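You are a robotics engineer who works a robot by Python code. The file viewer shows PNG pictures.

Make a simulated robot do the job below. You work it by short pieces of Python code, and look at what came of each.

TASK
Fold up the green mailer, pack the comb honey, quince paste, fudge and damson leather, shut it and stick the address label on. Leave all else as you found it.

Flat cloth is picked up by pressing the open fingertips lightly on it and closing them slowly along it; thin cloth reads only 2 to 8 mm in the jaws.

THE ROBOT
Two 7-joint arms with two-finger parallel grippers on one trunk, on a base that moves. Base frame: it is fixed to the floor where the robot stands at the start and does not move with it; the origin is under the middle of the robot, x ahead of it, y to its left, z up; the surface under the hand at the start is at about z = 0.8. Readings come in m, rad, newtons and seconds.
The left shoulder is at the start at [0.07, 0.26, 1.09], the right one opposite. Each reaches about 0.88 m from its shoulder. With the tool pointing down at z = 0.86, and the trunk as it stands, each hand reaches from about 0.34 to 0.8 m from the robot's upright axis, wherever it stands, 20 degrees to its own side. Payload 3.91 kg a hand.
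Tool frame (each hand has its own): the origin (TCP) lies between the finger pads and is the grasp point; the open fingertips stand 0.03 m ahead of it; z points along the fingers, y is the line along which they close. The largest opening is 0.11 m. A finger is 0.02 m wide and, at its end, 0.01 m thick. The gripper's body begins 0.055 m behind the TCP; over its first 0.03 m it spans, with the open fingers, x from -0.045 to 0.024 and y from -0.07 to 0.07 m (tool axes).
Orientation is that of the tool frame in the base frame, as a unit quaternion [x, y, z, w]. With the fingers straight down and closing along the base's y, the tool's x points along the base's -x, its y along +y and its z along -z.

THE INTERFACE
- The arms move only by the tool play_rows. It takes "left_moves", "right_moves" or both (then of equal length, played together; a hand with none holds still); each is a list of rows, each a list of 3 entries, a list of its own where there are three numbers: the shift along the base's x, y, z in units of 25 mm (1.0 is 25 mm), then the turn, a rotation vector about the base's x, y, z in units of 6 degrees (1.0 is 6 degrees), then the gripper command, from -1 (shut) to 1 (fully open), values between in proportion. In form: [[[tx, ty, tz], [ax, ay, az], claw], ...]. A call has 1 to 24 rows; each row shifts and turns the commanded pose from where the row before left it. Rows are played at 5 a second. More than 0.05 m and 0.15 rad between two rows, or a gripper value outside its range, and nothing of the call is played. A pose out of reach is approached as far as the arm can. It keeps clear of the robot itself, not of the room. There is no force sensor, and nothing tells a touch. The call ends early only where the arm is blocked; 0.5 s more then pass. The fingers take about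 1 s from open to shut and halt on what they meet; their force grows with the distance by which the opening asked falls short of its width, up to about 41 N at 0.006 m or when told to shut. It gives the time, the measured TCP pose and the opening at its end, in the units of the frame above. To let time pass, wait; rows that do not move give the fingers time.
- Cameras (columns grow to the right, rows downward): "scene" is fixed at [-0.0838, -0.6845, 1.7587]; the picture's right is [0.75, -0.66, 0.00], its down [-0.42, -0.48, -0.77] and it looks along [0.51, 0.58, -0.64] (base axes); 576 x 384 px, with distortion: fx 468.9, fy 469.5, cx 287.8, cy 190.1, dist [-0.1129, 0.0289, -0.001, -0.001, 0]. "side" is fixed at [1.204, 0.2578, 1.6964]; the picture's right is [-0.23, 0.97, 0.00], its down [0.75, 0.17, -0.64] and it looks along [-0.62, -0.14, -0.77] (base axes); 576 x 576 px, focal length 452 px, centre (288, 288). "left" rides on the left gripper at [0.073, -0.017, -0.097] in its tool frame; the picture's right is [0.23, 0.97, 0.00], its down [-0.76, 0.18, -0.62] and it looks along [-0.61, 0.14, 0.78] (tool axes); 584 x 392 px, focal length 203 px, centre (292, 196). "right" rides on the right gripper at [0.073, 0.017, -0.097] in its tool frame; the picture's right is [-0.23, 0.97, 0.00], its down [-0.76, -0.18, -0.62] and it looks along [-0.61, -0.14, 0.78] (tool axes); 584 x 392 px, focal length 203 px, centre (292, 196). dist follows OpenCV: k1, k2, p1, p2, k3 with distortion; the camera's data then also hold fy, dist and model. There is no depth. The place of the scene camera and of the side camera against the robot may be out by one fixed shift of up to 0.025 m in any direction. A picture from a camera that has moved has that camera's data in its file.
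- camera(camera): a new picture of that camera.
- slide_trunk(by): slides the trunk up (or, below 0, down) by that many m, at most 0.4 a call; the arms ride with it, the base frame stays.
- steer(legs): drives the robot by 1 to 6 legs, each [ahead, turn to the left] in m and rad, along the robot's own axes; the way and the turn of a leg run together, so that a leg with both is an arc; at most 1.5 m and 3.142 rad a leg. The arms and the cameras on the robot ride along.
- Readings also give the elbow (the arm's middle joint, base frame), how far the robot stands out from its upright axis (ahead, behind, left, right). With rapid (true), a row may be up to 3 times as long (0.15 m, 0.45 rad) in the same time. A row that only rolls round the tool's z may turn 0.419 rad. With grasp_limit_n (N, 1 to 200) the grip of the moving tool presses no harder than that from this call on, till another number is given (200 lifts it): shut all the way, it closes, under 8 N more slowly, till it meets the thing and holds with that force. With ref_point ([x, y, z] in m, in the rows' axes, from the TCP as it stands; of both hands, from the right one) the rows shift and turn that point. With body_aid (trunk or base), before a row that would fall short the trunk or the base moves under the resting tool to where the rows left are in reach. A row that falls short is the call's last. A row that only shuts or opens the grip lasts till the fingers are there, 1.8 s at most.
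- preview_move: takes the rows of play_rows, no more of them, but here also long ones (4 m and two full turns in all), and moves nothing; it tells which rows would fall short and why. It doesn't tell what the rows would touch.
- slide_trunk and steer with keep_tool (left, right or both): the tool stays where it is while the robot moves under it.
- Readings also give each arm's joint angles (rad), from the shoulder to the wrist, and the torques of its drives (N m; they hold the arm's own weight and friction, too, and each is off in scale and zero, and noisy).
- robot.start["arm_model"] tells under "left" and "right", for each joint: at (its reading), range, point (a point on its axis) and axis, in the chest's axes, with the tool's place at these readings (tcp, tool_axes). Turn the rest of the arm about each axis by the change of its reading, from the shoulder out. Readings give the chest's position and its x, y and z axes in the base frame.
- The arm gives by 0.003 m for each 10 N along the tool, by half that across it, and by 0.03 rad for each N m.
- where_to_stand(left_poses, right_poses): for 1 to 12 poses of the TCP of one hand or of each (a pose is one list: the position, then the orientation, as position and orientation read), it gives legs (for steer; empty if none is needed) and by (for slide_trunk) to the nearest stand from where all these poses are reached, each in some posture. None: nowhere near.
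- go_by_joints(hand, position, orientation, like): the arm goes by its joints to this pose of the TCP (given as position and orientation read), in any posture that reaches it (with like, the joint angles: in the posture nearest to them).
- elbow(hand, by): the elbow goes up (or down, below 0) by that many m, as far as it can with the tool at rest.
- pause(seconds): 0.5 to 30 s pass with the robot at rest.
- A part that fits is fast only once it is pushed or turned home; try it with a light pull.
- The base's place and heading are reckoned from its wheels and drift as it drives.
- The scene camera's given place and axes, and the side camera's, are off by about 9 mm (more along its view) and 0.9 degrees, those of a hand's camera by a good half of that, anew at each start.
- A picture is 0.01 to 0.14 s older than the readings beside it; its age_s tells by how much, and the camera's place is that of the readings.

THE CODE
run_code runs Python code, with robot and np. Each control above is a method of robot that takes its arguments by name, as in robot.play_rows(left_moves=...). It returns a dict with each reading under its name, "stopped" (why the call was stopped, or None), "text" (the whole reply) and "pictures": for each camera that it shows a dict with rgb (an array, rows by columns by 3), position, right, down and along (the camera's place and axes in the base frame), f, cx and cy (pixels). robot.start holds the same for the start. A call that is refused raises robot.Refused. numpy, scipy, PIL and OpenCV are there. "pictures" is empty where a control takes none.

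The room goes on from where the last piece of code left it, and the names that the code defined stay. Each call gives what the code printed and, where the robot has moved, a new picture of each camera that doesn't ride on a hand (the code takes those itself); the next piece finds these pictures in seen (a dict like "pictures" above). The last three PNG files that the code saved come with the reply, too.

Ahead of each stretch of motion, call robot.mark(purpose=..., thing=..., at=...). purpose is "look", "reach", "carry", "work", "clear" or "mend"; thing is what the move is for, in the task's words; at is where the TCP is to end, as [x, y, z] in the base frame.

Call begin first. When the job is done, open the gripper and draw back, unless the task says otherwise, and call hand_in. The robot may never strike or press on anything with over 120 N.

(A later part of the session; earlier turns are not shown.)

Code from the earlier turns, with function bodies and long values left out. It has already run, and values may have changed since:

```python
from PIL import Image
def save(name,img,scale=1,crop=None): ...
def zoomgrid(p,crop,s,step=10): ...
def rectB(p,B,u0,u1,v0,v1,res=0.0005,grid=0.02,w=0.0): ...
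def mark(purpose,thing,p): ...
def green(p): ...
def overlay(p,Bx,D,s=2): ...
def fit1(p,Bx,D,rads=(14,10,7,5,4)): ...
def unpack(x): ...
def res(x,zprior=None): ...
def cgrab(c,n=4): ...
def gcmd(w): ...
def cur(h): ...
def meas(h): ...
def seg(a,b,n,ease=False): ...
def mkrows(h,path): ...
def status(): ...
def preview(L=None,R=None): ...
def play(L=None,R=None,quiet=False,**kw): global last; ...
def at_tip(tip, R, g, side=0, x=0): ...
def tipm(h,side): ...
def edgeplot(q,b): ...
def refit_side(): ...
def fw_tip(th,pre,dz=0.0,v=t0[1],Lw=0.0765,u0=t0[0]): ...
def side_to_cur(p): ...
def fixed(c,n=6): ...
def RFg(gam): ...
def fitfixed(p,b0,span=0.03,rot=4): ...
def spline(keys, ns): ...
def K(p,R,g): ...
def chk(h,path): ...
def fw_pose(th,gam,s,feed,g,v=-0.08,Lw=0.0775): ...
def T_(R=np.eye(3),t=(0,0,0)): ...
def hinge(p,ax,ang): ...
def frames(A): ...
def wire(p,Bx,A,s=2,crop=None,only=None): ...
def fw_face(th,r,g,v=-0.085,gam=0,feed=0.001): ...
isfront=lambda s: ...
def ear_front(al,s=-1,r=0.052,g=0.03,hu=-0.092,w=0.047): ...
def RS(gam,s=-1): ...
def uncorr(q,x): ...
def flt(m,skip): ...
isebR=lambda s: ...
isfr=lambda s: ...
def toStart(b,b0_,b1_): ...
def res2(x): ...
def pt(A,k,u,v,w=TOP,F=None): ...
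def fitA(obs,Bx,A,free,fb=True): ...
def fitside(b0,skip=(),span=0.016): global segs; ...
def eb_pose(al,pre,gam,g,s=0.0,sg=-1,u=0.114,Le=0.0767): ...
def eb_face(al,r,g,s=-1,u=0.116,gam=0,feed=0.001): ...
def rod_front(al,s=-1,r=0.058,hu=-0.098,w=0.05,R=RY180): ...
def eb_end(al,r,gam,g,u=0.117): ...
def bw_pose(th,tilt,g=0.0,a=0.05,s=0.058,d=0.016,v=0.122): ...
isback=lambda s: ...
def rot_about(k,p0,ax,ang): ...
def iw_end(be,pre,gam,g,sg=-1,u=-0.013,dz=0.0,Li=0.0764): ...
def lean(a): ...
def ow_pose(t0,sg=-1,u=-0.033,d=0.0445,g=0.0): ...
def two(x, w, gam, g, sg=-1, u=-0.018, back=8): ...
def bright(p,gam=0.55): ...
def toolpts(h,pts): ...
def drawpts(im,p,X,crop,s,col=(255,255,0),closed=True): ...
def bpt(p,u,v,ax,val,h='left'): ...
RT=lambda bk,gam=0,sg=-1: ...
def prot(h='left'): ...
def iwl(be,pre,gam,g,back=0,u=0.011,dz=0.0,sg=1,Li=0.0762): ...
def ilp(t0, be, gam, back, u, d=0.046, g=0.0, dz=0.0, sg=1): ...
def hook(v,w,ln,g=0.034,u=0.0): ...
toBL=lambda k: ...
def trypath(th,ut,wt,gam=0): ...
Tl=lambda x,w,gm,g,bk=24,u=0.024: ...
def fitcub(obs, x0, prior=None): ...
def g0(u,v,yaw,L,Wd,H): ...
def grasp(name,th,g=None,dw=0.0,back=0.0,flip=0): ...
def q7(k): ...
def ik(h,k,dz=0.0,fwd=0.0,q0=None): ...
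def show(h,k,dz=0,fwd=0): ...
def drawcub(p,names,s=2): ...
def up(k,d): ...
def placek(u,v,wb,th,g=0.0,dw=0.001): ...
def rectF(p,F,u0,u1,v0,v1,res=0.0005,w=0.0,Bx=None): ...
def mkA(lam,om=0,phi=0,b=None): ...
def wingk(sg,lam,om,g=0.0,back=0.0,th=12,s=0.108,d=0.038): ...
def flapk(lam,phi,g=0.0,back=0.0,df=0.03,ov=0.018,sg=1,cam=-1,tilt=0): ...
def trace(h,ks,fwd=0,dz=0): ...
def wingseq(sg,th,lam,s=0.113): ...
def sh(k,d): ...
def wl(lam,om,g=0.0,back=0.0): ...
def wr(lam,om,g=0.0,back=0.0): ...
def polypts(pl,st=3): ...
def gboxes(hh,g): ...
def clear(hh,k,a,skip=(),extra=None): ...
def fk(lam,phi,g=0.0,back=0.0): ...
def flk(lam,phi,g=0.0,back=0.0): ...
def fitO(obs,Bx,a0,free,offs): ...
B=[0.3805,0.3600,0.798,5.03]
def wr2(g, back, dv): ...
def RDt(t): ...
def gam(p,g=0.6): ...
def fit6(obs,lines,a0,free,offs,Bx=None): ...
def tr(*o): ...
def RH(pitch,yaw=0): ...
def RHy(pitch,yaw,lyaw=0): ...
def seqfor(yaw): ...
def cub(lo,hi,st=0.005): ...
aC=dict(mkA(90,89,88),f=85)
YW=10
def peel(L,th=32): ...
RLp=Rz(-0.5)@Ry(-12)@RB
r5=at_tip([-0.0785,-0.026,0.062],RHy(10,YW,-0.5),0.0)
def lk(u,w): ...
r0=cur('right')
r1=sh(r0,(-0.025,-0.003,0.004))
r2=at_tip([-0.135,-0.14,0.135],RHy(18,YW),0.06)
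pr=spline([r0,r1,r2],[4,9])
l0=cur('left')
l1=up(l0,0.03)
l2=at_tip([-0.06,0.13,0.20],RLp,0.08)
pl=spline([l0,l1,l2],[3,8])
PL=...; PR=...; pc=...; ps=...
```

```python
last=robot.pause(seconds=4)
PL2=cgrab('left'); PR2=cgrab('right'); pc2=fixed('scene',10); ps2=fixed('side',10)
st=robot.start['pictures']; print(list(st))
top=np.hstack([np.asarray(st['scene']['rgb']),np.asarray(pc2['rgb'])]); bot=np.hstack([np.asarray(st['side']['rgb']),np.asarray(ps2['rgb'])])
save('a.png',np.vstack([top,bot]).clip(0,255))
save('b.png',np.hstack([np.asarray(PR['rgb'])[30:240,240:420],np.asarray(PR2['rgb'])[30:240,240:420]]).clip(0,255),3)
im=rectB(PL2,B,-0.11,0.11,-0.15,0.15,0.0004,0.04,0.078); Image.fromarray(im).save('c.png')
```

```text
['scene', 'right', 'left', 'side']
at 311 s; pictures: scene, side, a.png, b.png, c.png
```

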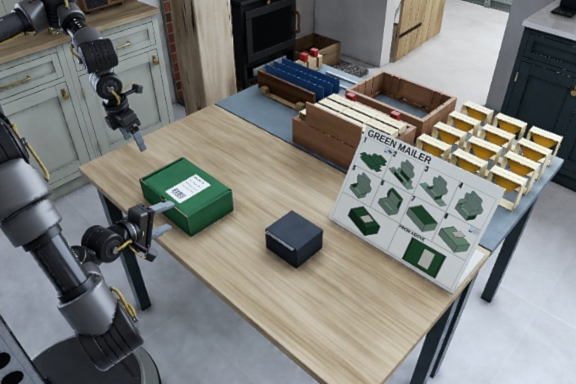

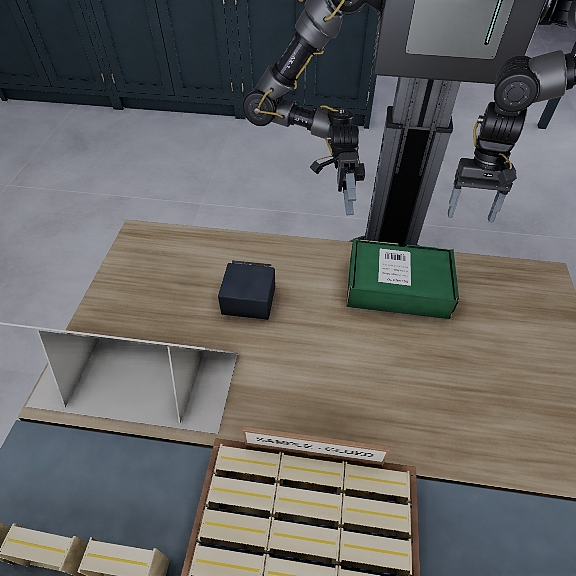

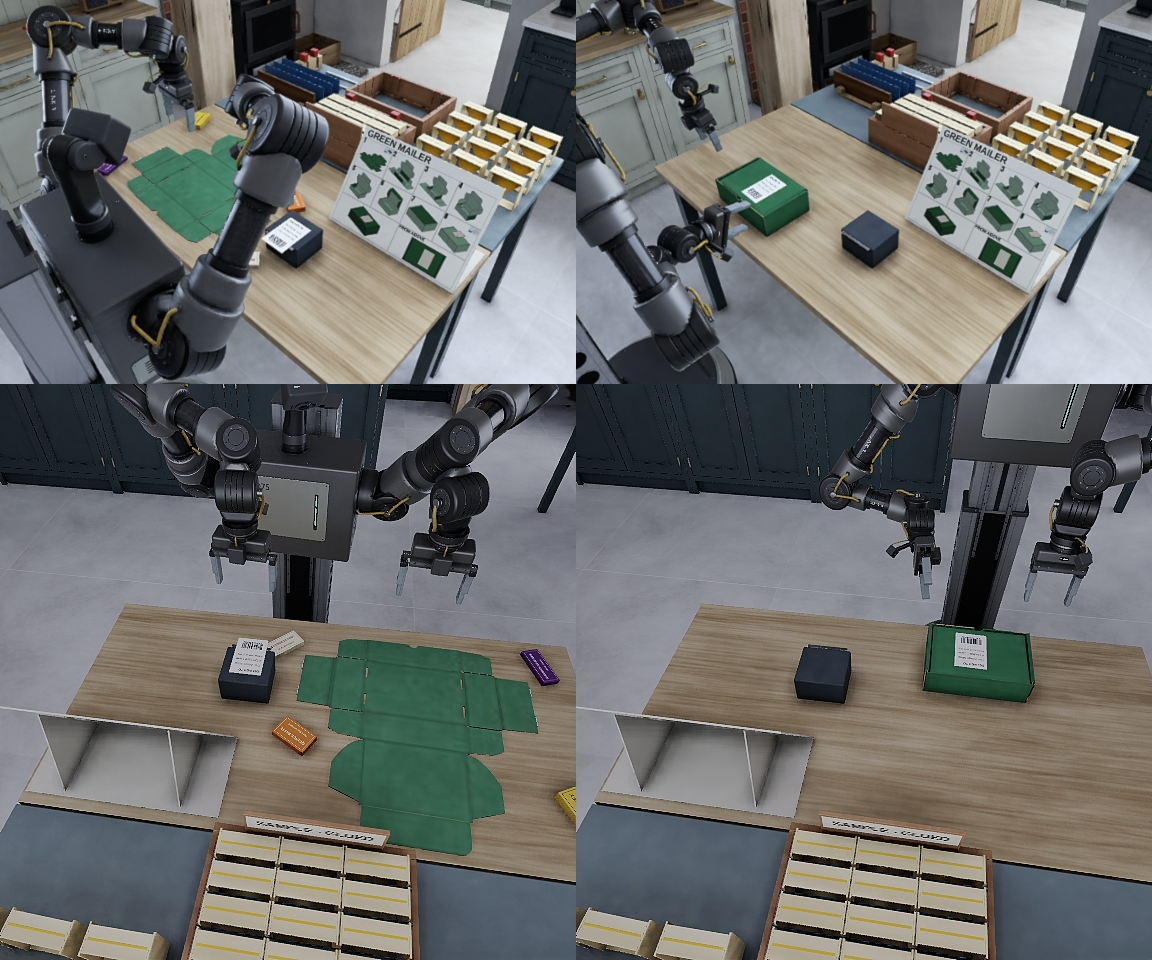

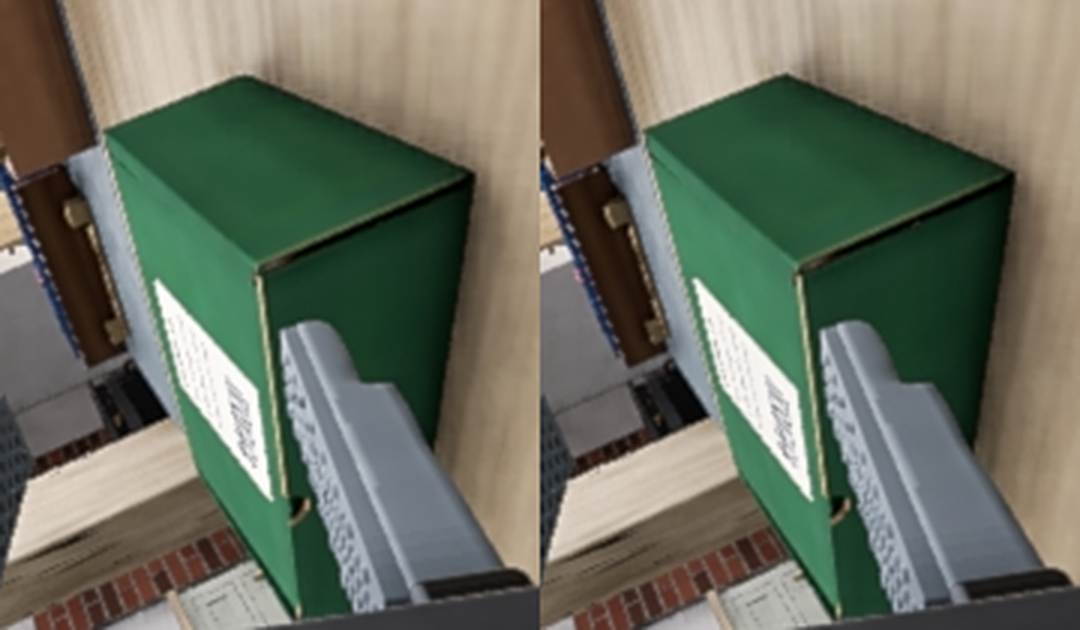

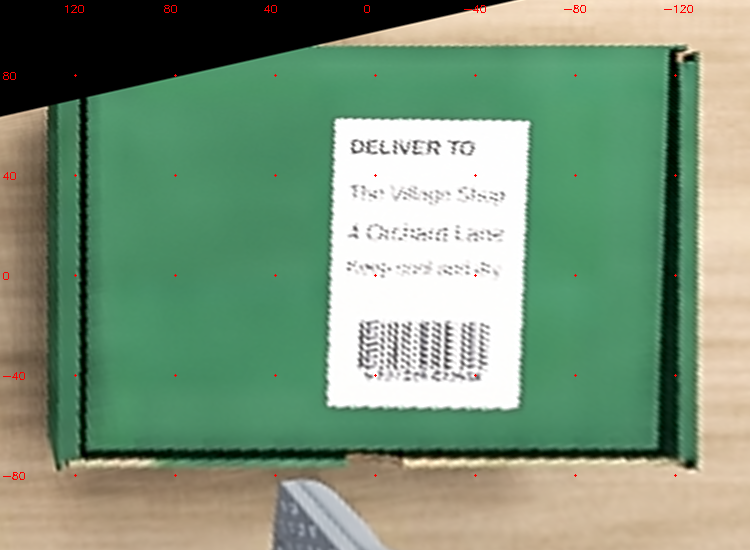

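Request:
hand_in()

```text
Handed in.
```

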